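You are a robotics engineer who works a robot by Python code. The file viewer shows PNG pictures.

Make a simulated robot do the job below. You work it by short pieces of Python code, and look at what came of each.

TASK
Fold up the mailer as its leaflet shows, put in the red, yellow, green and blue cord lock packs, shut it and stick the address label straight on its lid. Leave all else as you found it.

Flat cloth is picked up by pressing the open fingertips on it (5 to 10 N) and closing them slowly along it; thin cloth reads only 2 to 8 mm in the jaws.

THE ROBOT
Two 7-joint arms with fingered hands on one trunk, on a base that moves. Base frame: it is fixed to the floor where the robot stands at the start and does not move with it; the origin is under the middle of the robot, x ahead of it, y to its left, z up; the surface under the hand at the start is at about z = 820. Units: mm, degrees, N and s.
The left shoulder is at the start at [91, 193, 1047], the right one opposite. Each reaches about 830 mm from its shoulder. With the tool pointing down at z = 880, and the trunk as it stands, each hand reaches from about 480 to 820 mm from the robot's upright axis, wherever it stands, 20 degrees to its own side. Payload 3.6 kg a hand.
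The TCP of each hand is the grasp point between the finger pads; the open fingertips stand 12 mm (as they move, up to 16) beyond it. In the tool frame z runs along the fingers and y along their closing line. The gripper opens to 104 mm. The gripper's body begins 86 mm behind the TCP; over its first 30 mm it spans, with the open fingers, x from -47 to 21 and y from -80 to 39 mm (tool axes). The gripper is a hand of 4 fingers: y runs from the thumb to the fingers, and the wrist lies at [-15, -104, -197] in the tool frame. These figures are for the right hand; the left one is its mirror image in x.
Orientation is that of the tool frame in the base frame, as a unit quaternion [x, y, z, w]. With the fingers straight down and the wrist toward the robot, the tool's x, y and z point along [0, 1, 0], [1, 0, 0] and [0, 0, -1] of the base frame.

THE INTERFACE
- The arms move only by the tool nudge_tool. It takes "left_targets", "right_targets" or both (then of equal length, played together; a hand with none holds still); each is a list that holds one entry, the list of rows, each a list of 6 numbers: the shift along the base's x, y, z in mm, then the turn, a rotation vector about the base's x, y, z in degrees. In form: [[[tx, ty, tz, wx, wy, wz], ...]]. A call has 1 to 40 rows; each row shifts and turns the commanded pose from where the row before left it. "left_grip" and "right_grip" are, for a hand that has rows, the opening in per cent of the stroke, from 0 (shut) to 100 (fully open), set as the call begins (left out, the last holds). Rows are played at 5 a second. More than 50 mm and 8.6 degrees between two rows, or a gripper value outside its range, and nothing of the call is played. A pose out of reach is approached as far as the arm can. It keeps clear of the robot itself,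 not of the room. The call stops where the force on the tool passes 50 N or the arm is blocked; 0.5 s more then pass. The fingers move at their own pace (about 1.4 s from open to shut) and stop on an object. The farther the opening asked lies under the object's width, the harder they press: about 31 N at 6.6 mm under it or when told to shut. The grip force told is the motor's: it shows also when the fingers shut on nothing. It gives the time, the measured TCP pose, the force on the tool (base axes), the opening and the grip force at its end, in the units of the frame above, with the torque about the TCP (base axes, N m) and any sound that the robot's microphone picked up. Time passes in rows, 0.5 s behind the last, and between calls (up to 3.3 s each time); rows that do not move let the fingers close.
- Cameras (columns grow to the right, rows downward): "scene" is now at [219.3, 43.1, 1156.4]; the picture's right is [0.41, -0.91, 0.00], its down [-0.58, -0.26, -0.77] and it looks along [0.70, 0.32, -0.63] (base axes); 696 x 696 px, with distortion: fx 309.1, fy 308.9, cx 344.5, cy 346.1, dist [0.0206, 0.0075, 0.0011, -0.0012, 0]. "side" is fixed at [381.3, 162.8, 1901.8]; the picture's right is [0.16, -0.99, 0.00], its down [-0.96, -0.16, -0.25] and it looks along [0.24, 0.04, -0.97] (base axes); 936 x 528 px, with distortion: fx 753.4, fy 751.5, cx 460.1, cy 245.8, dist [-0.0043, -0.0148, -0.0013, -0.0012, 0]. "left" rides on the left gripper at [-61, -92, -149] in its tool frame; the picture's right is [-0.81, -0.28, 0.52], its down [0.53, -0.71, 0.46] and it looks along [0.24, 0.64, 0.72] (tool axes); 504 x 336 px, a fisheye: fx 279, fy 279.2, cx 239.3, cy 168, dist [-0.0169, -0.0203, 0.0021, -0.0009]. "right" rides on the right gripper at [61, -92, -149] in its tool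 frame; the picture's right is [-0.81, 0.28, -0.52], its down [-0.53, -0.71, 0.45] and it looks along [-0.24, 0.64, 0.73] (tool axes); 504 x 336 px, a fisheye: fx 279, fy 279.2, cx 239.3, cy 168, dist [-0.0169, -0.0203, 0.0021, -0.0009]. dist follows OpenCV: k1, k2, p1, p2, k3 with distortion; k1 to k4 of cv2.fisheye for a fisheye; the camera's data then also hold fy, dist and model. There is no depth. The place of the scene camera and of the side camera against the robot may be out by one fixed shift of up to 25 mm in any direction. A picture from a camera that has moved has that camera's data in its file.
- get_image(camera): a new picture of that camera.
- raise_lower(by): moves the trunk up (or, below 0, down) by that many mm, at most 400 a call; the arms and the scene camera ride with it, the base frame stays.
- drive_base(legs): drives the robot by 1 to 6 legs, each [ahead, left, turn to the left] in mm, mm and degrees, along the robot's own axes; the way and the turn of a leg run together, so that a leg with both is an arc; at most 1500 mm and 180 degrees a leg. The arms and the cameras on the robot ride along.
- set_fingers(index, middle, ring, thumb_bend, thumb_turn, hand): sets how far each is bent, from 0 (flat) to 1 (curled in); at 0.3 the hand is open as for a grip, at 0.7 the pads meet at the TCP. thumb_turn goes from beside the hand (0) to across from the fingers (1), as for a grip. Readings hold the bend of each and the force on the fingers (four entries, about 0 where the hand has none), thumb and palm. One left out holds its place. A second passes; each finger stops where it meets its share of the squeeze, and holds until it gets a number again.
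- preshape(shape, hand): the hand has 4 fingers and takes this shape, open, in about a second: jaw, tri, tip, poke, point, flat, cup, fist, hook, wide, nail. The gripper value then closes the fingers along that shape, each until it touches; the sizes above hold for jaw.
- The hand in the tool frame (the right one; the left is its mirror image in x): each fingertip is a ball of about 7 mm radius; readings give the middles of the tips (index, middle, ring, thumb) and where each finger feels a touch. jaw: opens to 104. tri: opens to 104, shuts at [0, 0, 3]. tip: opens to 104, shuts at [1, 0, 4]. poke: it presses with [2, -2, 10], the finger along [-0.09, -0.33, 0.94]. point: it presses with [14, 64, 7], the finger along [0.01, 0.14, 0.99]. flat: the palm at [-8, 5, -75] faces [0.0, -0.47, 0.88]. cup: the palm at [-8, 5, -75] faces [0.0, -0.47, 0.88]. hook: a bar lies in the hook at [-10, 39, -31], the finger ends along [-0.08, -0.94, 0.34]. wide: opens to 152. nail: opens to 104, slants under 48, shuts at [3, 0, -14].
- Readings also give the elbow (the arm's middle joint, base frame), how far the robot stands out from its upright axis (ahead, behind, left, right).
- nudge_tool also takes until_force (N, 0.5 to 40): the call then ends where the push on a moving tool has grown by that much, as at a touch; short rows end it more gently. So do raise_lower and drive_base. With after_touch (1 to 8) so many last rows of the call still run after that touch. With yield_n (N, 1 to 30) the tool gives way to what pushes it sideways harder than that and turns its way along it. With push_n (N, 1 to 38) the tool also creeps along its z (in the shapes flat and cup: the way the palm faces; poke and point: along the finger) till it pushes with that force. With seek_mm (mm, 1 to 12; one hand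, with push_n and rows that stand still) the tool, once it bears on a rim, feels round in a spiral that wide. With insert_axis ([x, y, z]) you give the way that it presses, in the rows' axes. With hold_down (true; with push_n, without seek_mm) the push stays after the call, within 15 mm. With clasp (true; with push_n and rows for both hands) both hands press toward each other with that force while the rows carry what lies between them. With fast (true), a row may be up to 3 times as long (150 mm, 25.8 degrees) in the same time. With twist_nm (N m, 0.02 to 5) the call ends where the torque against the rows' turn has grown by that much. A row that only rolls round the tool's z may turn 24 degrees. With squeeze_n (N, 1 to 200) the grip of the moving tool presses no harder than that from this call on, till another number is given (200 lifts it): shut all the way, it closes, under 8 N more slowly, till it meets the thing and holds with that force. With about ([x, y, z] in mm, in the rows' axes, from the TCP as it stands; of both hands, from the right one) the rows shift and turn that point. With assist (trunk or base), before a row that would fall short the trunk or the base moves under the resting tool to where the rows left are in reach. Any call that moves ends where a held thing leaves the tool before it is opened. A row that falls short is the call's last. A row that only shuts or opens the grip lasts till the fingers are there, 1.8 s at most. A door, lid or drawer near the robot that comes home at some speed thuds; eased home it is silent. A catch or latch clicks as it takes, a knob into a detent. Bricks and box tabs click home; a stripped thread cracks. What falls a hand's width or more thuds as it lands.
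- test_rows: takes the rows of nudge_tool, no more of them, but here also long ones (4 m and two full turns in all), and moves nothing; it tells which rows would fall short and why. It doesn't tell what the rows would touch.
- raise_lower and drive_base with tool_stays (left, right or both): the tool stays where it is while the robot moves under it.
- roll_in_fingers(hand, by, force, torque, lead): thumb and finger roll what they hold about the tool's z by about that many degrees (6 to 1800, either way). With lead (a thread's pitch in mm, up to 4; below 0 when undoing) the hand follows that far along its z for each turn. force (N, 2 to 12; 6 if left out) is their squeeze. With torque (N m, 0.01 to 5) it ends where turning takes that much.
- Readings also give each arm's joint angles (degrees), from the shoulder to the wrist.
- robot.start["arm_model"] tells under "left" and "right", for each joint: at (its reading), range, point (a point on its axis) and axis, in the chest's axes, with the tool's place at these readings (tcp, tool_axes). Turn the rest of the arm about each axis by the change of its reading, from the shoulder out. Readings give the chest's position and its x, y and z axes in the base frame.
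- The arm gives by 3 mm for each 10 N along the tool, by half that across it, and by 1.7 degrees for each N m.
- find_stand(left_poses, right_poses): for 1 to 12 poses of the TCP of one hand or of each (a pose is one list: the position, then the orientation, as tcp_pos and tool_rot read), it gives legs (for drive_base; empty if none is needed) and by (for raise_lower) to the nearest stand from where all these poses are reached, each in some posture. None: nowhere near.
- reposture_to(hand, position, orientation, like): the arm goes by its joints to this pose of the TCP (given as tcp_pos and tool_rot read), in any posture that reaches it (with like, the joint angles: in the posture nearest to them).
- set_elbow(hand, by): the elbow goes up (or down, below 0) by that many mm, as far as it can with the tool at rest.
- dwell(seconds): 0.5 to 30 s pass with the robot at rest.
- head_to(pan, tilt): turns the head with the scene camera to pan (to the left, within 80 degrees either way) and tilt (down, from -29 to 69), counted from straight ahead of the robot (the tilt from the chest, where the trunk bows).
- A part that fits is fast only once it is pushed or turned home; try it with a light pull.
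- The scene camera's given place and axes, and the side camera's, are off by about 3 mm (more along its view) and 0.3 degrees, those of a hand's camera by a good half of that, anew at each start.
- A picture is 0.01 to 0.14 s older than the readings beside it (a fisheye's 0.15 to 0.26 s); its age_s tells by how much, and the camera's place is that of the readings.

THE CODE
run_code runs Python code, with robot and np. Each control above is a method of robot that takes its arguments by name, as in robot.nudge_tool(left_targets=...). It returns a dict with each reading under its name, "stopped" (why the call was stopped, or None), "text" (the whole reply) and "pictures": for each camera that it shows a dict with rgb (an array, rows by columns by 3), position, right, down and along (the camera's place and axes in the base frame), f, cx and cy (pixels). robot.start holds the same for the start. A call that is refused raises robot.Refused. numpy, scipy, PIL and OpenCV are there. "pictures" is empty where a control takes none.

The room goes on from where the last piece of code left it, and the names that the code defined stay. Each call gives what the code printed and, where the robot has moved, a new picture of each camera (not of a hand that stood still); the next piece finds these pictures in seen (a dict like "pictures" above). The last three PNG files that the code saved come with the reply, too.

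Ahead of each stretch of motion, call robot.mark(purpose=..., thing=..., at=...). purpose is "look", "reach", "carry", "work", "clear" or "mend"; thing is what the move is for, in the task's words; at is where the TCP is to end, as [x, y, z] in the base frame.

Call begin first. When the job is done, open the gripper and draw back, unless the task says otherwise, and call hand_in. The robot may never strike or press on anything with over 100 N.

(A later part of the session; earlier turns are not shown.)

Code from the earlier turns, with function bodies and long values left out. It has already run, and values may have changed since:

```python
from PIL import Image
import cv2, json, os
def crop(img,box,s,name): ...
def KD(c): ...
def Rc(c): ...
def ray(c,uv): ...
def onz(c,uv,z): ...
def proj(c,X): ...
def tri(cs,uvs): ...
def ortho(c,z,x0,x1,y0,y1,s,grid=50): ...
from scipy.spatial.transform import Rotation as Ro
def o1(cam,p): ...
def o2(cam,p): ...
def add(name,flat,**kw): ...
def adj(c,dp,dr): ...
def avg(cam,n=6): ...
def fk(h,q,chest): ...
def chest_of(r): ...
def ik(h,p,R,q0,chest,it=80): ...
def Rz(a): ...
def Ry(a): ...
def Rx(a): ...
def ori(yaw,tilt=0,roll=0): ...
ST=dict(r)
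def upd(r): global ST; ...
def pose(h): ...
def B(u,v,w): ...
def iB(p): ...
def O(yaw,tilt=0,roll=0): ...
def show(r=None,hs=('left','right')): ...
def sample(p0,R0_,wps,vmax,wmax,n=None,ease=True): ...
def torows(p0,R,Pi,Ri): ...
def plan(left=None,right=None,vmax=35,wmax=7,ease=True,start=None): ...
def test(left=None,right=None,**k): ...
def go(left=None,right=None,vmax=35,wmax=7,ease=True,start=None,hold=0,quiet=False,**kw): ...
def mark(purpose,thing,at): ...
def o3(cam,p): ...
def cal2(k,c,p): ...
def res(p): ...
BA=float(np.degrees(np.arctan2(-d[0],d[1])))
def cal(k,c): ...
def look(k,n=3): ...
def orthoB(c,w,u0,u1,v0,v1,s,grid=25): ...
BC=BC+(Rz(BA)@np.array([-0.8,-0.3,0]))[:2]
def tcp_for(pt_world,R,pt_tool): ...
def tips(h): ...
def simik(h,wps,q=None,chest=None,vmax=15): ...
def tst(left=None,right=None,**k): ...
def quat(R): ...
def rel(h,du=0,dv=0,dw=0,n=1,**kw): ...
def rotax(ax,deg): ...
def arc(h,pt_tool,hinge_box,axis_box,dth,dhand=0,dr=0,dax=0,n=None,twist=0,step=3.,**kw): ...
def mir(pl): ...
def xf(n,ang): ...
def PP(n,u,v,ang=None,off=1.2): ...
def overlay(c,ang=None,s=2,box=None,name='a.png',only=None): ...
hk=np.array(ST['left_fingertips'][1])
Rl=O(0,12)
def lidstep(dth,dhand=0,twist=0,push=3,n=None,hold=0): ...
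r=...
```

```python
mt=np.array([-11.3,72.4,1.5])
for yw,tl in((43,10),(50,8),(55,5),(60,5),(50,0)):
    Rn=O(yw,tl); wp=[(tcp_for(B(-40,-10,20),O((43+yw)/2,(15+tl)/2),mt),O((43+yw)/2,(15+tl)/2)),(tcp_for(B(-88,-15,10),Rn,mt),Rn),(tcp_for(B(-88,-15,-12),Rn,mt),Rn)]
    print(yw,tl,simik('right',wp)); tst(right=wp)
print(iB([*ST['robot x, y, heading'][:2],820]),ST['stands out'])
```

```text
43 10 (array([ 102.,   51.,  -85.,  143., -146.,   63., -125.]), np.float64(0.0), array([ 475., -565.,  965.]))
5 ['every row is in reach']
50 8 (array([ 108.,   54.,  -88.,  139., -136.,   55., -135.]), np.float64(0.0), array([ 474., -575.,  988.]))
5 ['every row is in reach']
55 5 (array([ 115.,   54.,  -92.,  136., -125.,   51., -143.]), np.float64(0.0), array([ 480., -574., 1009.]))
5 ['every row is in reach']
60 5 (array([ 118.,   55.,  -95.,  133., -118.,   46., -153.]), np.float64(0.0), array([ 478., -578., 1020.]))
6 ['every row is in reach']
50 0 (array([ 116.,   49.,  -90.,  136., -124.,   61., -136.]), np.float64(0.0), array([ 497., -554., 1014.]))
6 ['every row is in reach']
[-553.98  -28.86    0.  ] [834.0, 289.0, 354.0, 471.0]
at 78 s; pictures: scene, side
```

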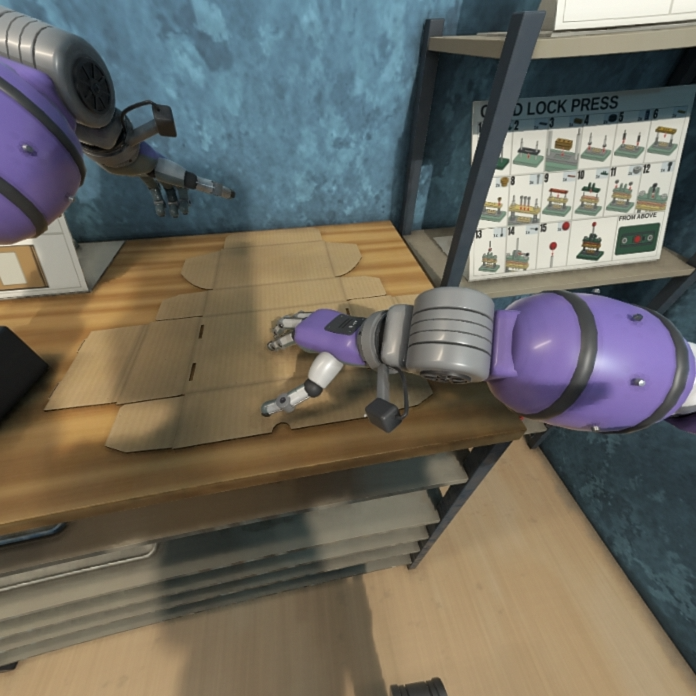

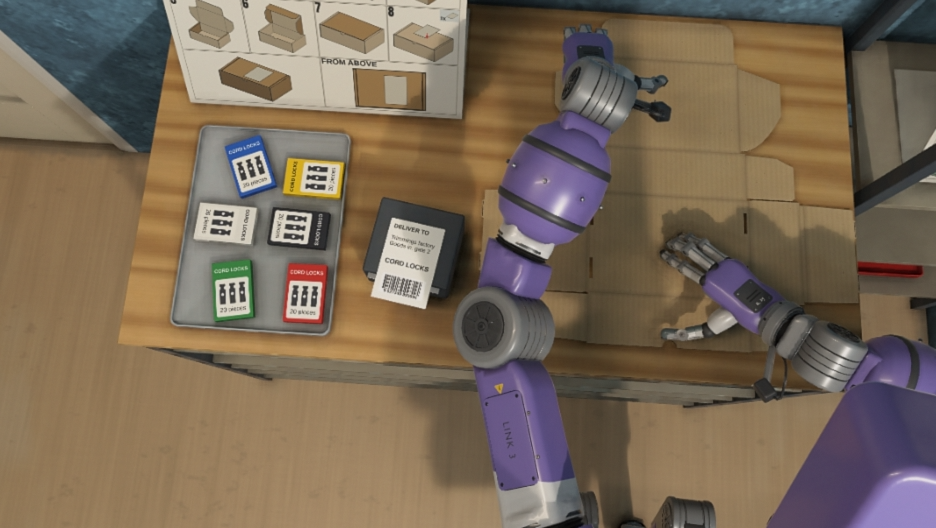

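```python
Rh=O(53,6); Rl=O(0,10); hk=np.array(ST['left_fingertips'][1])
mark('mend','mailer',tcp_for(B(-88,-15,8),Rh,mt))
r=go(left=[(tcp_for(B(280,153,55),O(0,7),hk),O(0,7)),(tcp_for(B(289,153,13),Rl,hk),Rl)],
     right=[(tcp_for(B(-8,-4,20),O(44,14),mt),O(44,14)),(tcp_for(B(-60,-12,24),O(50,9),mt),O(50,9)),(tcp_for(B(-88,-15,15),Rh,mt),Rh)],vmax=18,wmax=5)
r=rel('right',dw=-14,n=9,until_force=6)
r=rel('left',dw=-12,n=8,until_force=3.5)
r=rel('left',du=-12,dw=-0.3,n=8,until_force=2.5); print(r['left_fingertips'])
```

```text
t 81.5 stopped: None
left tcp [933.6  71.4 815.1] box [253.8 141.6  -4.9] F [-0.1 -0.3  0.1] w 86.5 fingers ff [0.0, 0.1, 0.0, 0.0, 0.1, 0.0]
   tips(box) [[283.5, 133.2, 16.7], [289.0, 152.1, 12.2], [281.1, 169.4, 16.2], [235.8, 47.9, 46.9]] q [109.0, 14.0, -52.0, 37.0, 38.0, -51.0, 20.0] elb [506. 102. 978.]
right tcp [ 562.3 -173.3  822.3] box [-139.4  -66.3    2.3] F [2.6 1.  7.5] w 105.6 fingers ff [0.1, 9.1, 0.0, 0.0, 0.1, 0.1]
   tips(box) [[-102.5, -5.8, 9.9], [-81.2, -11.5, 8.8], [-72.4, -26.2, 12.7], [-216.0, -18.2, 49.9]] q [97.0, 51.0, -68.0, 137.0, -123.0, 66.0, -148.0] elb [ 475. -566.  958.]
  > right_touch: [-, [-13.1, 84.4, 5.2], -, -]
  > left joints allow a turn about the tool's z of: [20.0, -30.0]
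  > right joints allow a turn about the tool's z of: [330.0, -10.0]
t 82.8 stopped: stopped in row 4 (right hand): the force on the tool changed by as much as was asked; the commanded pose now lies on the row's line, as far along as the tool got
right tcp [ 563.9 -172.3  823.8] box [-137.7  -65.5    3.8] F [ 0.7 -0.2  6.2] w 105.2 fingers ff [0.1, 6.3, 0.0, 0.0, 0.0, 0.0]
   tips(box) [[-101.5, -7.4, 13.4], [-85.4, -16.7, 8.7], [-70.9, -25.6, 16.3], [-215.3, -18.2, 50.7]] q [97.0, 51.0, -68.0, 138.0, -125.0, 65.0, -148.0] elb [ 470. -567.  956.]
  > right_touch: [-, [-9.5, 74.7, 8.6], -, -]
  > right joints allow a turn about the tool's z of: [330.0, -10.0]
  > stopped in row 4 (right hand): the force on the tool changed by as much as was asked; the commanded pose now lies on the row's line, as far along as the tool got
t 84.5 stopped: stopped in row 6 (left hand): the force on the tool changed by as much as was asked; the commanded pose now lies on the row's line, as far along as the tool got
left tcp [934.1  72.  811. ] box [254.3 142.1  -9. ] F [-1.  -0.2  1.2] w 86.5 fingers ff [0.1, 1.4, 0.0, 0.1, 0.0, 0.0]
   tips(box) [[284.0, 133.8, 12.6], [289.6, 152.7, 8.1], [281.6, 170.0, 12.2], [236.5, 48.3, 42.5]] q [108.0, 13.0, -52.0, 37.0, 38.0, -51.0, 20.0] elb [512. 102. 978.]
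  > left_touch: [-, [9.9, 32.1, -4.3], -, -]
  > right_touch: [-, [-10.3, 71.9, 10.4], -, -]
  > left joints allow a turn about the tool's z of: [20.0, -30.0]
  > stopped in row 6 (left hand): the force on the tool changed by as much as was asked; the commanded pose now lies on the row's line, as far along as the tool got
t 86.7 stopped: stopped in row 8 (left hand): the force on the tool changed by as much as was asked; the commanded pose now lies on the row's line, as far along as the tool got
left tcp [924.7  71.  811.2] box [244.9 142.   -8.8] F [0.6 0.  2. ] w 86.5 fingers ff [0.1, 1.9, 0.1, 0.1, 0.0, 0.1]
   tips(box) [[274.6, 133.7, 12.8], [280.1, 152.1, 9.2], [272.1, 169.9, 12.4], [227.0, 48.2, 42.7]] q [106.0, 16.0, -52.0, 44.0, 37.0, -54.0, 24.0] elb [500. 117. 966.]
  > left_touch: [-, [9.4, 33.2, -6.3], -, -]
  > right_touch: [-, [-9.4, 69.1, 10.6], -, -]
  > left joints allow a turn about the tool's z of: [20.0, -40.0]
  > stopped in row 8 (left hand): the force on the tool changed by as much as was asked; the commanded pose now lies on the row's line, as far along as the tool got
[[-8.5, 32.9, -16.2], [9.9, 37.8, -11.8], [27.7, 30.6, -16.3], [-93.9, -9.3, -53.6]]
at 87 s; pictures: scene, right, left, side
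```

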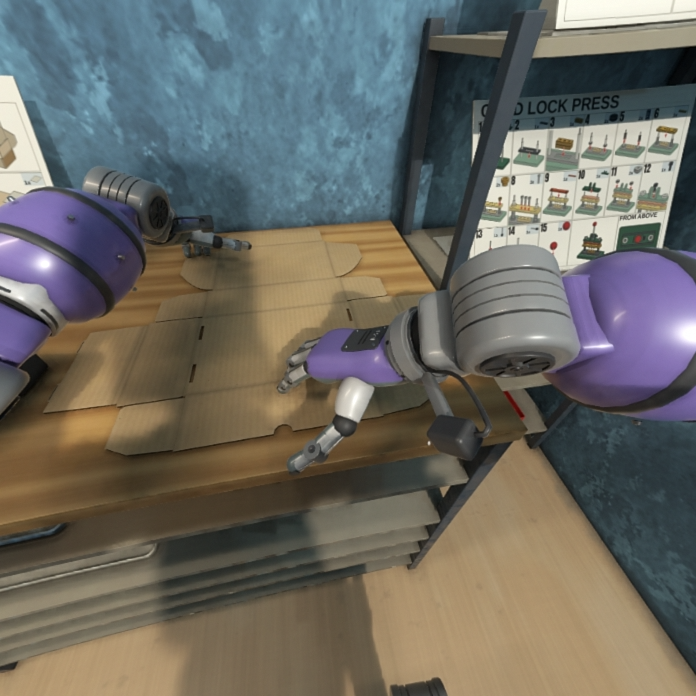

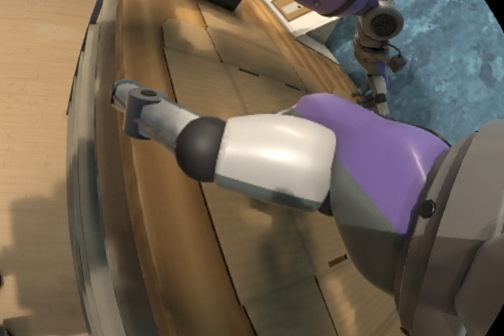

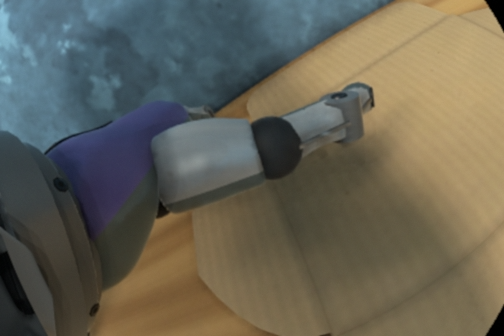

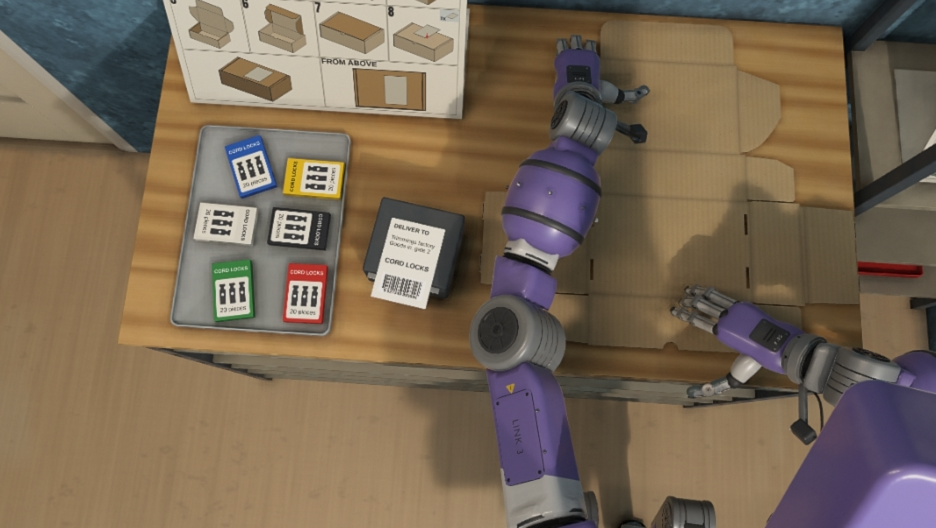

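```python
def cmdpose(h):
    p,R=pose(h); F=np.array(ST.get(h+'_mean force',ST[h+'_contact_force'])); T=np.array(ST[h+'_ft_torque'])
    if np.linalg.norm(F)<1.8: return p,R
    return p-R@(np.array([.15,.15,.3])*(R.T@F)), Ro.from_rotvec(-np.radians(1.7)*T).as_matrix()@R
def plan(left=None,right=None,vmax=35,wmax=7,ease=True,start=None):
    W={h:w for h,w in(('left',left),('right',right)) if w}
    st={h:(start or {}).get(h) or cmdpose(h) for h in W}
    n=max(len(sample(*st[h],w,vmax,wmax,None,ease)[0]) for h,w in W.items())
    return {h+'_targets':[torows(*st[h],*sample(*st[h],w,vmax,wmax,n,ease))] for h,w in W.items()}
mark('mend','mailer',pose('left')[0]+Rz(BA)@np.array([-150,0,0]))
r=upd(robot.drive_base(legs=[[-150,0,0]])); show(); print(r['robot x, y, heading'])
Image.fromarray(orthoB(look('side'),2,-330,260,-340,340,1.8)).save('a.png')
```

```text
t 88.3 stopped: None
left tcp [774.2  57.9 810.9] box [ 93.8 143.4  -9.1] F [-0.4  0.1  1.2] w 86.5 fingers ff [0.0, 1.2, 0.0, 0.0, 0.0, 0.1]
   tips(box) [[123.5, 135.1, 12.5], [128.1, 153.6, 8.0], [121.1, 171.3, 12.1], [76.0, 49.6, 42.4]] q [106.0, 16.0, -52.0, 44.0, 37.0, -54.0, 24.0] elb [353.  99. 967.]
right tcp [ 413.4 -185.3  826. ] box [-288.7  -63.9    6. ] F [0.2 0.4 1.4] w 105.6 fingers ff [0.0, 1.7, 0.1, 0.0, 0.0, 0.0]
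   tips(box) [[-253.2, -5.7, 16.5], [-240.7, -19.8, 9.0], [-222.4, -23.7, 19.7], [-367.3, -17.7, 52.4]] q [96.0, 51.0, -68.0, 138.0, -125.0, 64.0, -148.0] elb [ 323. -585.  955.]
  > left_touch: [-, [10.7, 32.1, -3.8], -, -]
  > right_touch: [-, [-12.7, 66.3, 11.8], -, -]
[-7.5, -195.6, 5.9]
at 88 s; pictures: scene, right, left, side, a.png
```

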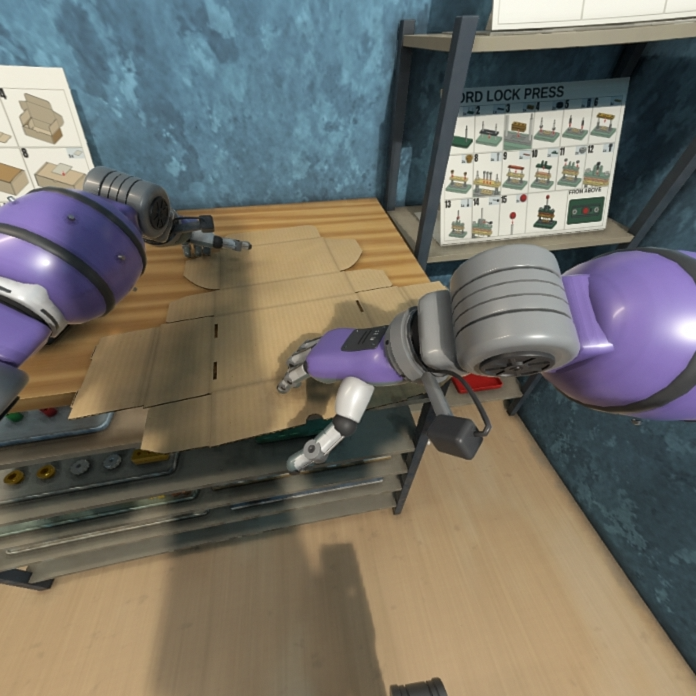

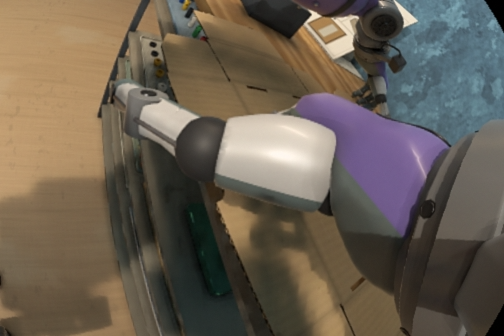

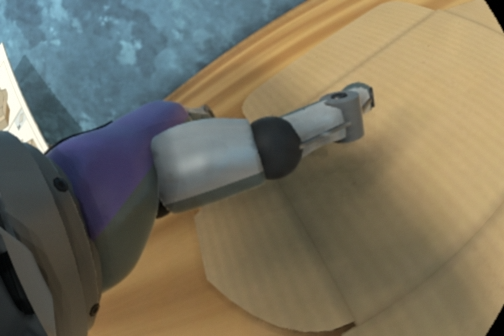

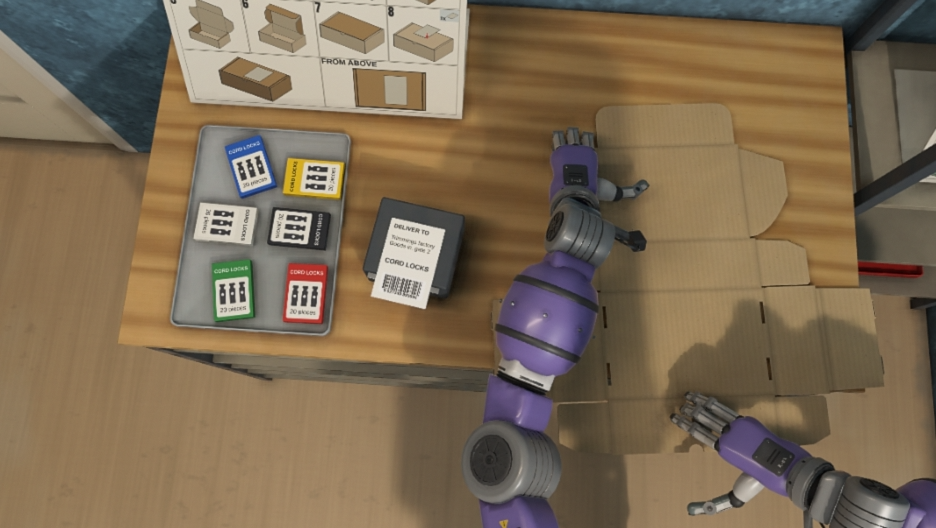

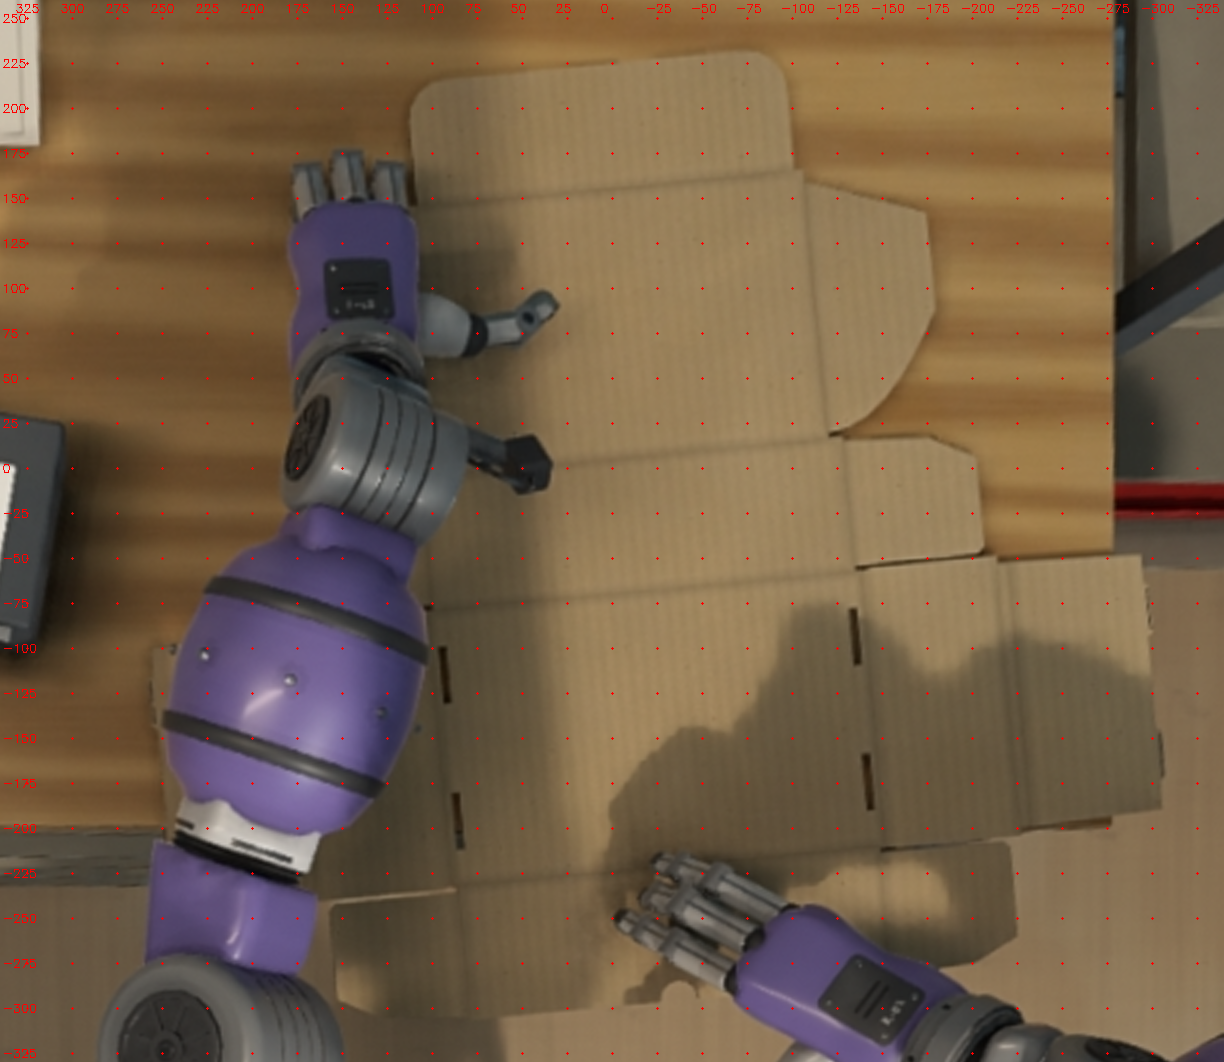

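```python
def reframe(u,v,da):
    global BC,BA
    BC=B(u,v,0)[:2]; BA=BA+da
reframe(-144.4,-24.5,5.45); print(BC,BA); show()
hk=np.array([10.1,37.3,-11.0]); Rl=O(3,15)
pl=tcp_for(B(299,151,10),Rl,hk)
tst(left=[(pl,Rl)])
mark('work','mailer',pose('right')[0]-[0,0,14])
r=go(left=[(pl,Rl)],vmax=8,wmax=4)
r=rel('right',du=1,dw=-14,n=7)
overlay(look('scene'),None,3,(30,150,450,470),'a.png')
```

```text
[ 553.26 -132.17] 10.968340409940195
t 88.3 stopped: None
left tcp [774.2  57.9 810.9] box [253.1 144.6  -9.1] F [-0.4  0.2  1.2] w 86.5 fingers ff [0.0, 1.2, 0.0, 0.0, 0.0, 0.1]
   tips(box) [[281.9, 133.5, 12.5], [288.2, 151.4, 8.0], [282.9, 169.7, 12.1], [226.4, 52.8, 42.4]] q [106.0, 16.0, -52.0, 44.0, 37.0, -54.0, 24.0] elb [353.  99. 967.]
right tcp [ 413.4 -185.3  826. ] box [-147.4  -25.5    6. ] F [0.3 0.4 1.4] w 105.6 fingers ff [0.0, 1.7, 0.1, 0.0, 0.0, 0.0]
   tips(box) [[-106.5, 29.1, 16.5], [-95.4, 13.8, 9.0], [-77.6, 8.2, 19.7], [-221.2, 28.0, 52.4]] q [96.0, 51.0, -68.0, 138.0, -125.0, 64.0, -148.0] elb [ 323. -585.  955.]
  > left_touch: [-, [10.7, 32.1, -3.8], -, -]
  > right_touch: [-, [-12.7, 66.3, 11.8], -, -]
2 ['every row is in reach']
t 89.6 stopped: None
left tcp [788.3  53.3 809.2] box [266.  137.4 -10.8] F [ 0.7 -0.7 -0.2] w 86.5 fingers ff [0.0, 0.0, 0.0, 0.1, 0.0, 0.0]
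   tips(box) [[294.1, 130.3, 13.3], [299.1, 149.6, 9.3], [289.9, 166.4, 12.9], [248.4, 42.3, 38.4]] q [106.0, 14.0, -54.0, 43.0, 24.0, -52.0, 39.0] elb [354.  88. 961.]
  > right_touch: [-, [-12.4, 65.9, 12.1], -, -]
  > left joints allow a turn about the tool's z of: [30.0, -30.0]
t 91.3 stopped: None
right tcp [ 413.3 -185.5  816.3] box [-147.6  -25.7   -3.7] F [-3.5 -1.7  7.9] w 105.6 fingers ff [0.1, 8.3, 0.1, 0.0, 0.0, 0.0]
   tips(box) [[-106.8, 28.7, 8.2], [-96.2, 13.5, 1.7], [-78.0, 7.8, 11.6], [-222.2, 27.4, 41.8]] q [94.0, 52.0, -68.0, 138.0, -128.0, 62.0, -148.0] elb [ 313. -584.  948.]
  > left_touch: [-, -, -, [-100.0, -14.1, -47.8]]
  > right_touch: [-, [-16.9, 67.9, 10.9], -, -]
  > right joints allow a turn about the tool's z of: [60.0, -10.0]
at 91 s; pictures: scene, right, left, side, a.png
```

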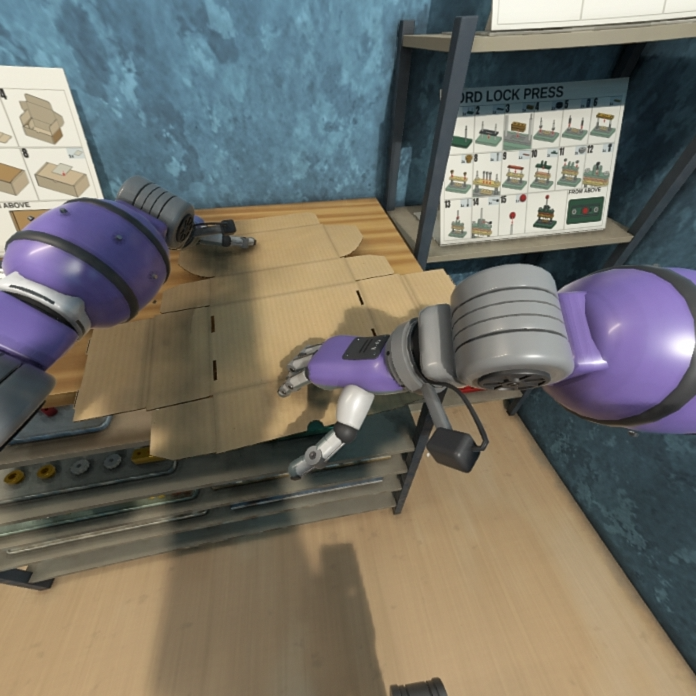

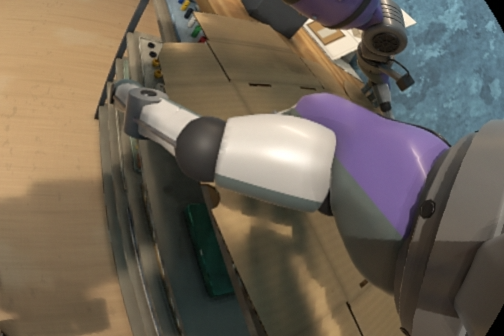

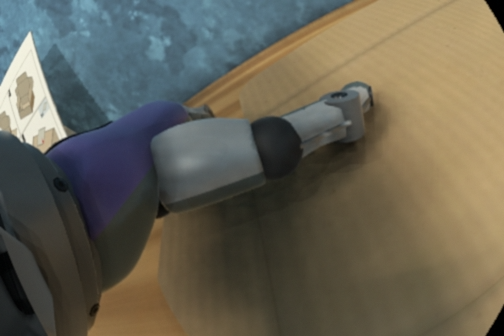

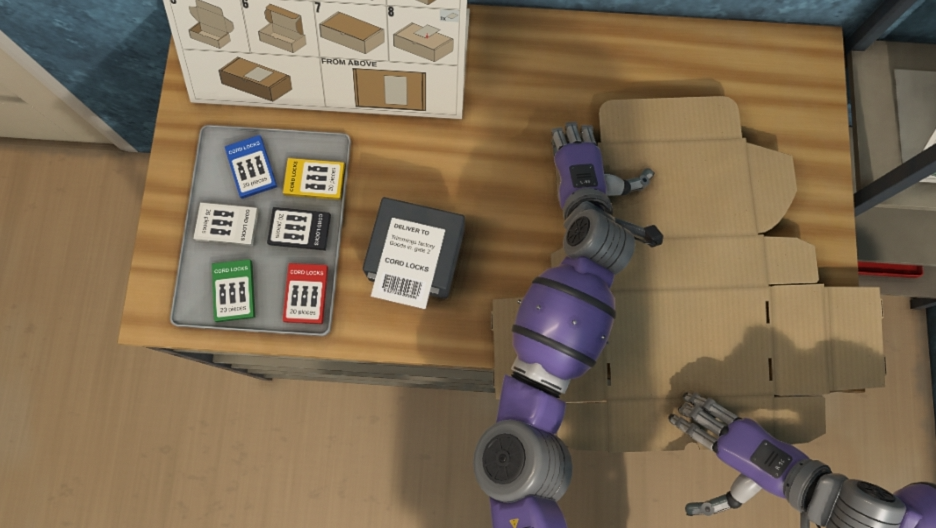

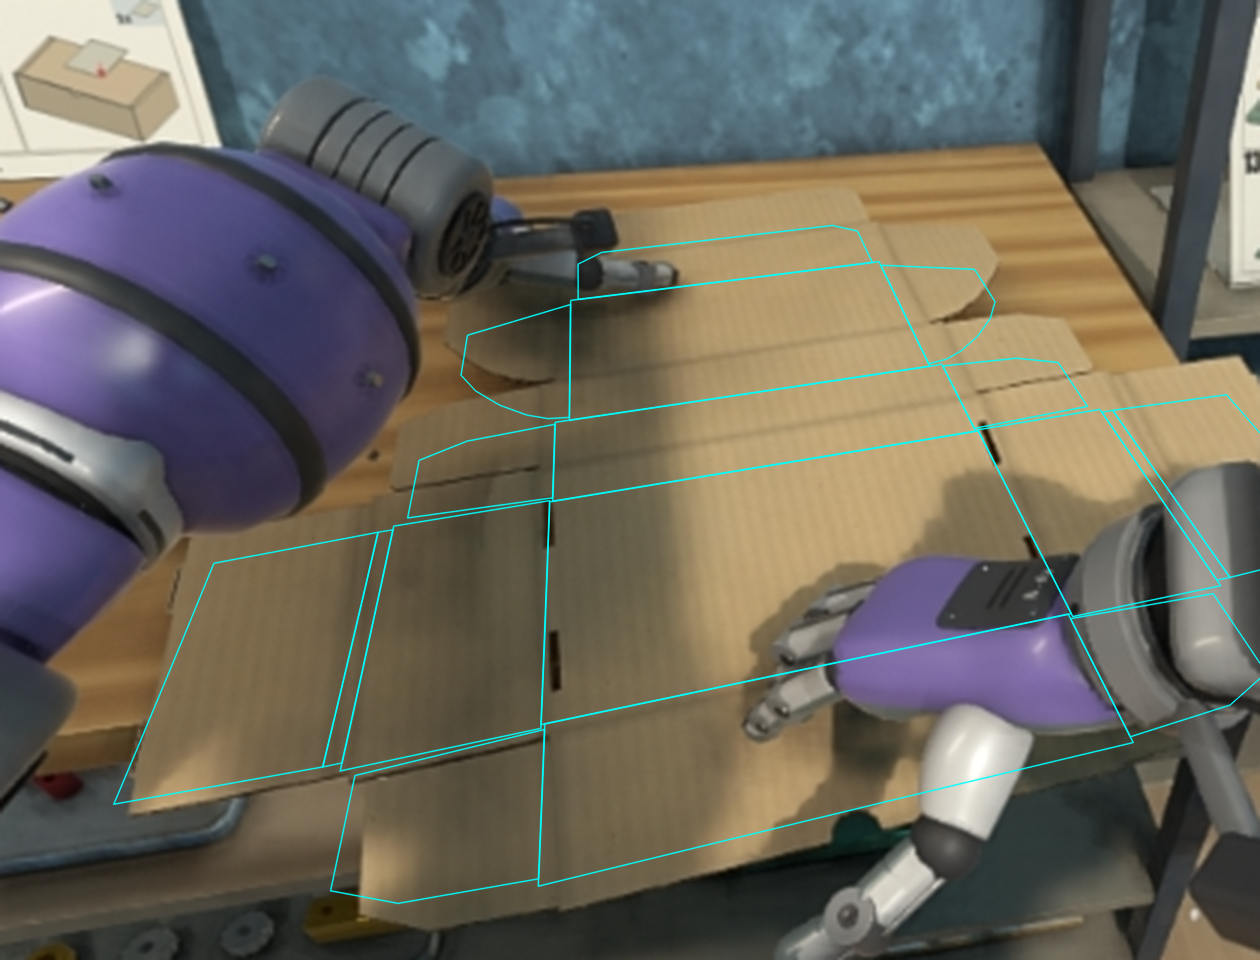

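```python
Rl=O(10,8); pl=tcp_for(B(270,150,10),Rl,hk)
tst(left=[(pl,Rl)])
mark('reach','mailer lid flap',pl)
r=go(left=[(pl,Rl)],vmax=3,wmax=1.5,ease=False,until_force=2); print(r['left_fingertips'])
```

```text
2 ['every row is in reach']
t 93.7 stopped: stopped in row 10 (left hand): the force on the tool changed by as much as was asked; the commanded pose now lies on the row's line, as far along as the tool got
left tcp [766.2  48.  813.3] box [243.3 136.4  -6.7] F [0.9 1.4 0.6] w 91.7 fingers ff [1.5, 0.0, 0.1, 0.1, 0.0, 0.0]
   tips(box) [[276.0, 132.4, 14.6], [276.8, 152.1, 9.9], [266.4, 167.9, 14.2], [233.5, 38.8, 46.3]] q [106.0, 14.0, -53.0, 48.0, 24.0, -63.0, 44.0] elb [355.  88. 960.]
  > left_touch: [[-11.9, 46.9, -34.9], -, -, -]
  > right_touch: [-, [-16.0, 67.4, 11.6], -, -]
  > left joints allow a turn about the tool's z of: [50.0, -30.0]
  > stopped in row 10 (left hand): the force on the tool changed by as much as was asked; the commanded pose now lies on the row's line, as far along as the tool got
[[-8.9, 34.7, -15.8], [10.5, 37.7, -10.7], [27.7, 30.6, -16.3], [-95.3, -15.4, -55.8]]
at 94 s; pictures: scene, left, side
```

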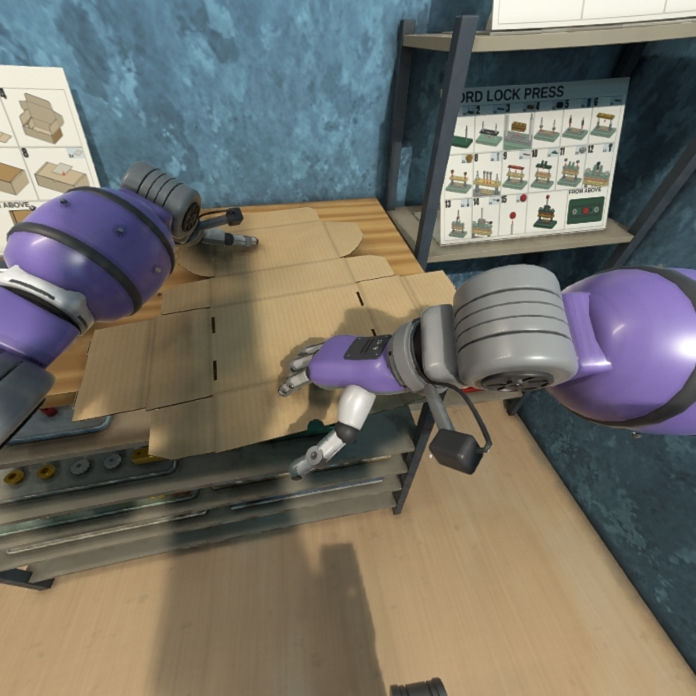

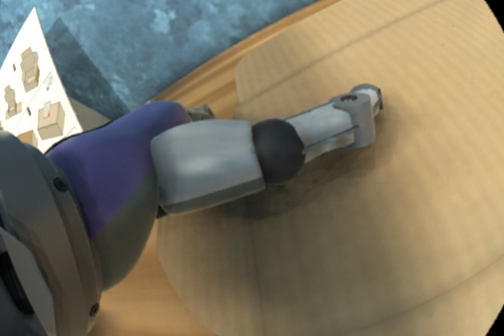

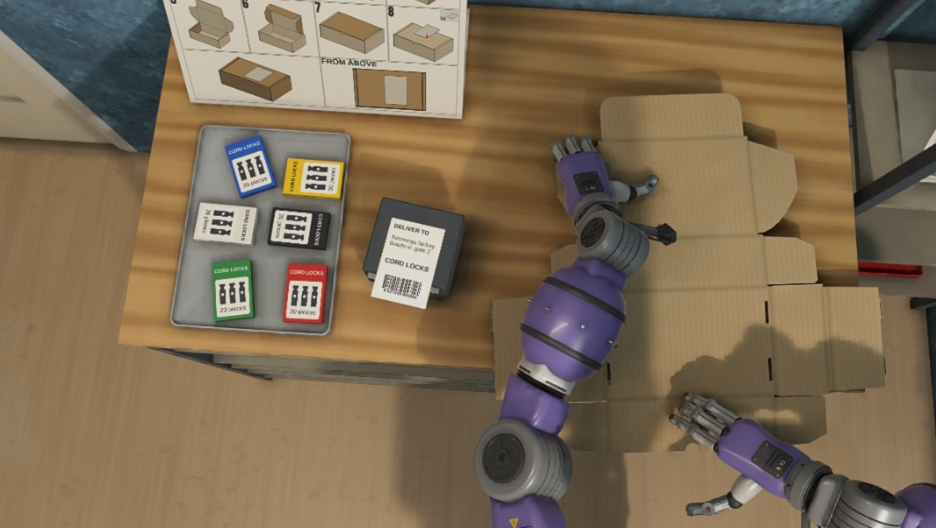

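```python
Rh=O(40,13)
wp=[(tcp_for(B(-93,12,26),O(46,7),mt),O(46,7)),(tcp_for(B(-40,2,34),O(43,10),mt),O(43,10)),(tcp_for(B(0,-5,22),Rh,mt),Rh)]
tst(right=wp)
mark('reach','mailer',tcp_for(B(0,-5,8),Rh,mt))
r=go(right=wp,vmax=14,wmax=4); show(r,['left'])
r=rel('right',dw=-20,n=8,until_force=6)
r=upd(robot.nudge_tool(right_targets=[[[0]*6]*3],push_n=16,hold_down=True)); show(r)
overlay(look('scene'),dict(back=6),3,(30,150,450,470),'a.png')
```

```text
5 ['every row is in reach']
t 96.4 stopped: None
right tcp [ 500.3 -184.8  827.6] box [-62.  -41.6   7.6] F [-1.2  0.6 -0.3] w 105.6 fingers ff [0.0, 0.0, 0.0, 0.0, 0.0, 0.1]
   tips(box) [[-15.1, 6.0, 25.0], [-6.6, -10.8, 16.8], [10.5, -18.7, 28.1], [-131.2, 17.9, 53.8]] q [95.0, 50.0, -65.0, 125.0, -128.0, 57.0, -151.0] elb [ 324. -574.  946.]
  > left_touch: [[-10.2, 40.4, -25.1], [9.3, 32.9, -4.0], -, -]
  > right joints allow a turn about the tool's z of: [70.0, -10.0]
t 96.4 stopped: None
left tcp [766.2  46.3 811.4] box [243.  134.7  -8.6] F [ 0.4 -0.2 -0.3] w 91.4 fingers ff [0.4, 0.3, 0.0, 0.0, 0.0, 0.0]
   tips(box) [[274.7, 130.7, 11.7], [276.5, 150.7, 7.8], [266.0, 166.5, 12.2], [234.6, 36.9, 44.3]] q [106.0, 13.0, -53.0, 47.0, 24.0, -63.0, 44.0] elb [355.  83. 962.]
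  > left_touch: [[-10.2, 40.4, -25.1], [9.3, 32.9, -4.0], -, -]
  > right joints allow a turn about the tool's z of: [70.0, -10.0]
t 98.1 stopped: stopped in row 6 (right hand): the force on the tool changed by as much as was asked; the commanded pose now lies on the row's line, as far along as the tool got
right tcp [ 500.8 -184.7  819.1] box [-61.5 -41.6  -0.9] F [ 0.3 -0.2  1.8] w 105.6 fingers ff [0.1, 1.4, 0.0, 0.0, 0.0, 0.1]
   tips(box) [[-14.9, 6.0, 17.3], [-4.6, -10.1, 8.8], [10.7, -18.8, 20.6], [-131.3, 17.6, 44.7]] q [93.0, 50.0, -65.0, 125.0, -129.0, 55.0, -151.0] elb [ 317. -575.  943.]
  > left_touch: [[-10.4, 40.4, -25.4], -, -, -]
  > right_touch: [-, [-12.2, 65.4, 11.1], -, -]
  > right joints allow a turn about the tool's z of: [70.0, -10.0]
  > stopped in row 6 (right hand): the force on the tool changed by as much as was asked; the commanded pose now lies on the row's line, as far along as the tool got
t 99.2 stopped: None
left tcp [765.9  47.  811.2] box [242.8 135.4  -8.8] F [ 0.   0.7 -0.4] w 91.4 fingers ff [0.7, 0.1, 0.1, 0.1, 0.1, 0.1]
   tips(box) [[274.5, 131.4, 11.4], [276.3, 151.5, 7.6], [265.8, 167.2, 12.0], [234.5, 37.6, 44.0]] q [106.0, 13.0, -53.0, 46.0, 24.0, -63.0, 44.0] elb [355.  83. 962.]
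right tcp [ 502.4 -184.5  816.1] box [-59.9 -41.7  -3.9] F [-2.6 -2.3  9. ] w 105.6 fingers ff [0.0, 9.3, 0.0, 0.0, 0.0, 0.1]
   tips(box) [[-13.6, 5.7, 15.6], [-2.5, -9.4, 9.1], [11.9, -19.0, 19.1], [-130.6, 17.0, 41.0]] q [92.0, 50.0, -65.0, 125.0, -131.0, 54.0, -151.0] elb [ 316. -576.  939.]
  > left_mean force: [0.81, 0.41, -0.73]
  > left_touch: [[-10.1, 41.6, -26.1], -, -, -]
  > right_mean force: [-2.38, -2.84, 8.11]
  > right_still pressing with: 16
  > right_touch: [-, [-10.3, 68.6, 10.7], -, -]
  > right joints allow a turn about the tool's z of: [340.0, -10.0]
at 99 s; pictures: scene, right, side, a.png
```

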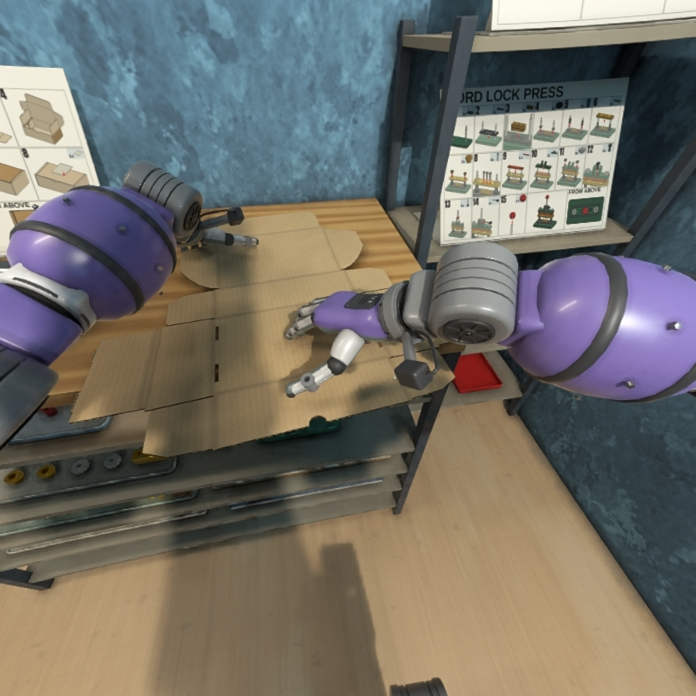

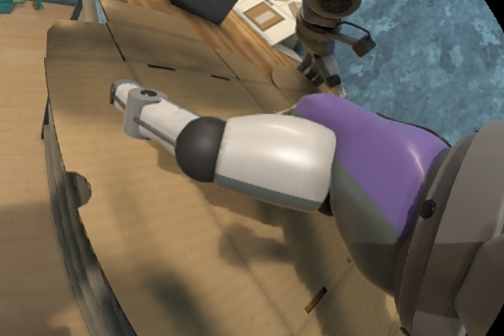

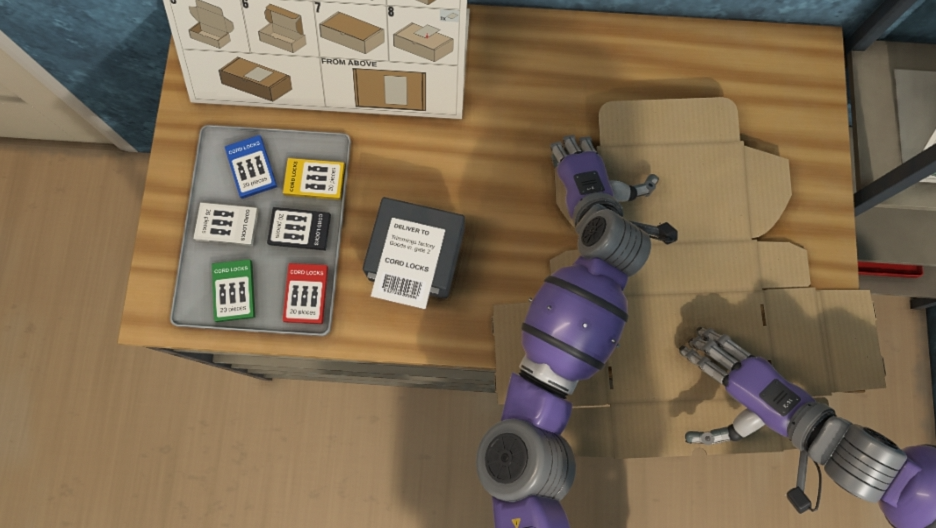

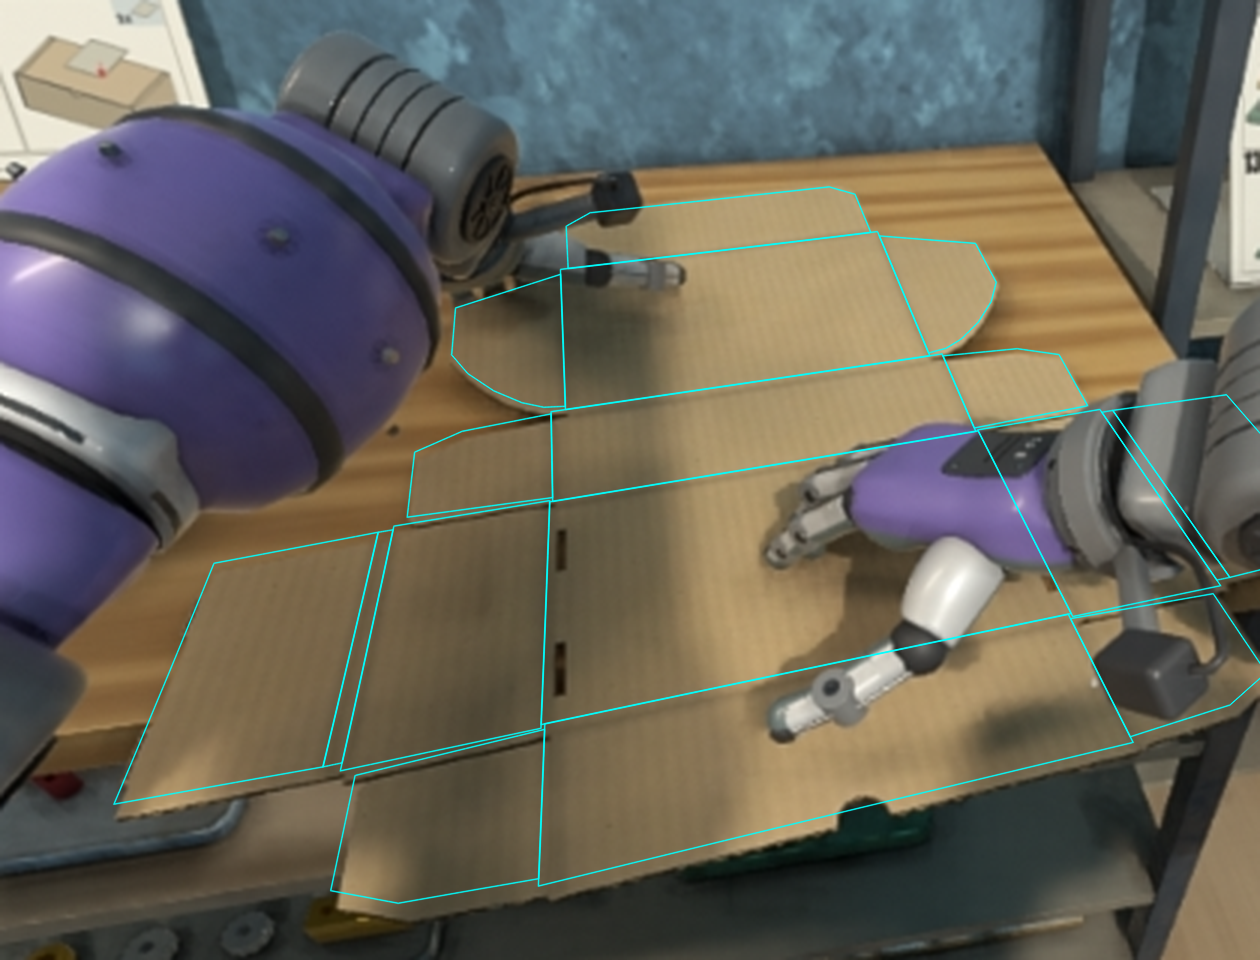

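```python
def slots(c,which=((40.5,114.4),(-40.5,114.4),(40.5,-114.4),(-40.5,-114.4)),win=14):
    out=[]
    for u,v in which:
        s=4; im=orthoB(c,2,u-16-win,u+16+win,v-win,v+win,s,0).astype(float).mean(2)
        k=np.zeros((36*s,11*s),np.float32); k[int(2.5*s):-int(2.5*s),int(3.5*s):-int(3.5*s)]=-1
        m=cv2.matchTemplate(im.astype(np.float32),k,cv2.TM_CCOEFF_NORMED); _,mx,_,loc=cv2.minMaxLoc(m)
        out.append((u,v,u+16+win-(loc[1]+18*s-.5)/s,v+win-(loc[0]+5.5*s-.5)/s,mx))
    return np.array(out)
def fitframe(obs,apply=True):
    A=obs[:,:2];Bq=obs[:,2:4]; a=A-A.mean(0);b=Bq-Bq.mean(0)
    th=np.arctan2((a[:,0]*b[:,1]-a[:,1]*b[:,0]).sum(),(a*b).sum()); R=Rz(np.degrees(th))[:2,:2]; t=Bq.mean(0)-R@A.mean(0)
    print('shift',t,'turn',round(np.degrees(th),2),'res',np.abs(A@R.T+t-Bq).max().round(1))
    if apply: reframe(t[0],t[1],float(np.degrees(th)))
o1_=slots(look('side')); o2_=slots(look('scene')); print(o1_);print(o2_)
ob=np.r_[o1_,o2_]; fitframe(ob[ob[:,4]>0.72])
ix=np.array([-8.5,32.9,-16.2])
def lidwp(th,r,yw,tl,v):
    R=O(yw,tl); return (tcp_for(B(76+r*np.cos(np.radians(th)),v,1+r*np.sin(np.radians(th))),R,ix),R)
c=iB(tips('left')[0]); print(c); v0=c[1]; r0=np.hypot(c[0]-76,c[2]-1)
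def lidpath(t0,t1):
    ths=np.linspace(t0,t1,int(abs(t1-t0)/5)+1)[1:]
    return [lidwp(t,r0-np.interp(t,[3,45,90,140],[0,5,10,11]),np.interp(t,[3,45,90,130],[10,5,-10,-28]),np.interp(t,[3,45,90,130],[8,8,14,22]),v0) for t in ths]
tst(left=lidpath(3,130),vmax=20); print(simik('left',lidpath(3,130)))
```

```text
[[  40.5   114.4    51.38  110.03    0.1 ]
 [ -40.5   114.4   -45.62  112.53    0.81]
 [  40.5  -114.4    36.38 -115.78    0.88]
 [ -40.5  -114.4   -28.38 -122.78    0.23]]
[[  40.5   114.4    35.12  113.03    0.89]
 [ -40.5   114.4   -45.88  112.53    0.86]
 [  40.5  -114.4    48.88 -107.53    0.27]
 [ -40.5  -114.4   -45.38 -116.53    0.43]]
shift [-4.7  -1.62] turn 0.3 res 0.2
[279.94 131.57  11.44]
26 ['every row is in reach']
(array([107.,  73., -60., 144.,  50., -63.,  55.]), np.float64(1.4), array([ 150.,  306., 1026.]))
at 99 s; pictures: scene, side
```

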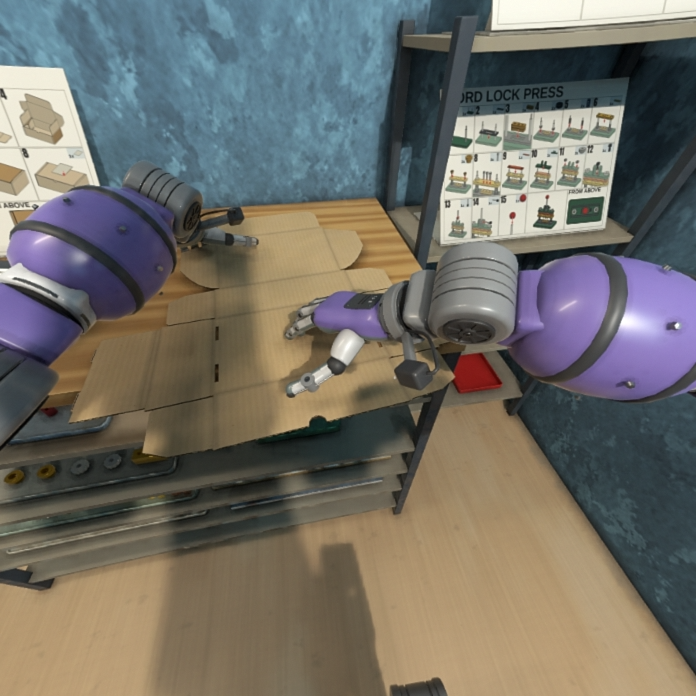

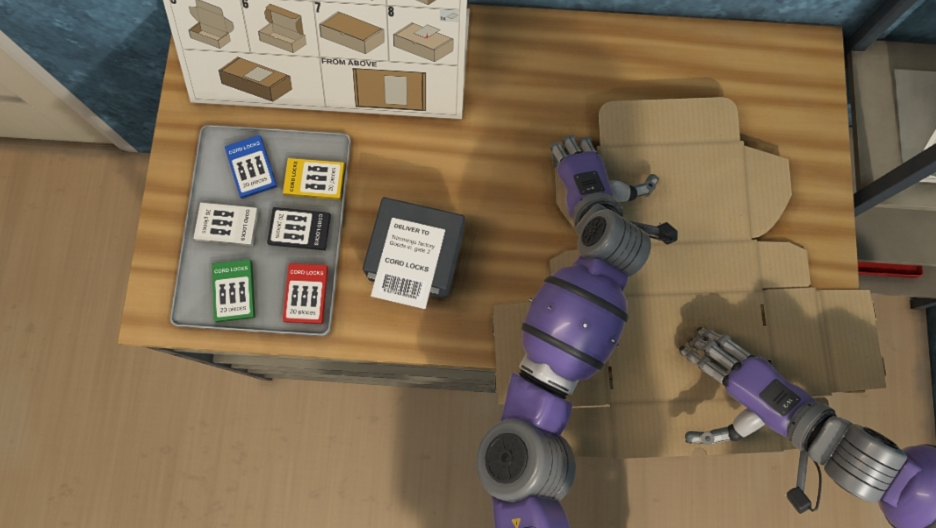

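```python
def radtan(h,hinge,axis,pt):
    ax=Rz(BA)@np.array(axis,float); d=pt-B(*hinge); d-=(d@ax)*ax; e=d/np.linalg.norm(d); Fw=np.array(ST.get(h+'_mean force',ST[h+'_contact_force']))
    print('   r',round(np.linalg.norm(d),1),'Frad',round(Fw@e,2),'Ftan',round(Fw@np.cross(ax,e),2))
mark('work','mailer back wall',lidwp(85,194,-8,13,v0)[0])
r=go(left=lidpath(3,40),vmax=14,hold=3); radtan('left',(76,0,1),(0,-1,0),tips('left')[0])
if sum(r['left_finger forces'])>0.5:
    r=go(left=lidpath(40,85),vmax=18,hold=3); radtan('left',(76,0,1),(0,-1,0),tips('left')[0])
overlay(look('scene'),dict(back=78,lid=12),2.5,(0,0,480,480),'a.png')
```

```text
t 102.3 stopped: None
left tcp [715.3  39.5 928.7] box [197.2 138.3 108.7] F [ 0.4  0.4 -1.3] w 92.0 fingers ff [1.1, 0.1, 0.5, 0.0, 0.0, 0.1]
   tips(box) [[228.9, 132.4, 128.5], [231.8, 152.3, 124.5], [222.0, 170.2, 128.6], [183.7, 41.3, 162.0]] q [110.0, 21.0, -47.0, 70.0, 29.0, -84.0, 41.0] elb [347. 125. 989.]
  > left_mean force: [0.61, 0.22, -1.56]
  > left_touch: [[-10.0, 29.7, -20.8], -, [28.5, 27.4, -19.8], -]
  > right_mean force: [-3.88, -4.09, 14.29]
  > right_still pressing with: 16
  > right_touch: [-, [-10.7, 73.1, 9.8], -, -]
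  > left joints allow a turn about the tool's z of: [70.0, -60.0]
   r 199.1 Frad -0.51 Ftan -1.61
t 105.8 stopped: None
left tcp [586.8  18.8 992.3] box [ 67.1 143.1 172.3] F [ 0.9  0.2 -0.1] w 91.6 fingers ff [1.1, 0.0, 0.0, 0.0, 0.0, 0.0]
   tips(box) [[95.2, 130.2, 195.5], [102.4, 148.5, 191.6], [96.9, 168.3, 194.9], [25.5, 52.8, 222.8]] q [105.0, 37.0, -41.0, 110.0, 42.0, -97.0, 43.0] elb [298. 202. 977.]
  > left_mean force: [1.19, 0.61, -0.17]
  > left_touch: [[-10.0, 27.7, -17.0], -, -, -]
  > right_mean force: [-3.7, -4.16, 13.88]
  > right_still pressing with: 16
  > right_touch: [-, [-10.4, 73.2, 9.1], -, -]
  > left joints allow a turn about the tool's z of: [140.0, -150.0]
   r 195.4 Frad -0.04 Ftan -1.3
at 106 s; pictures: scene, right, left, side, a.png
```

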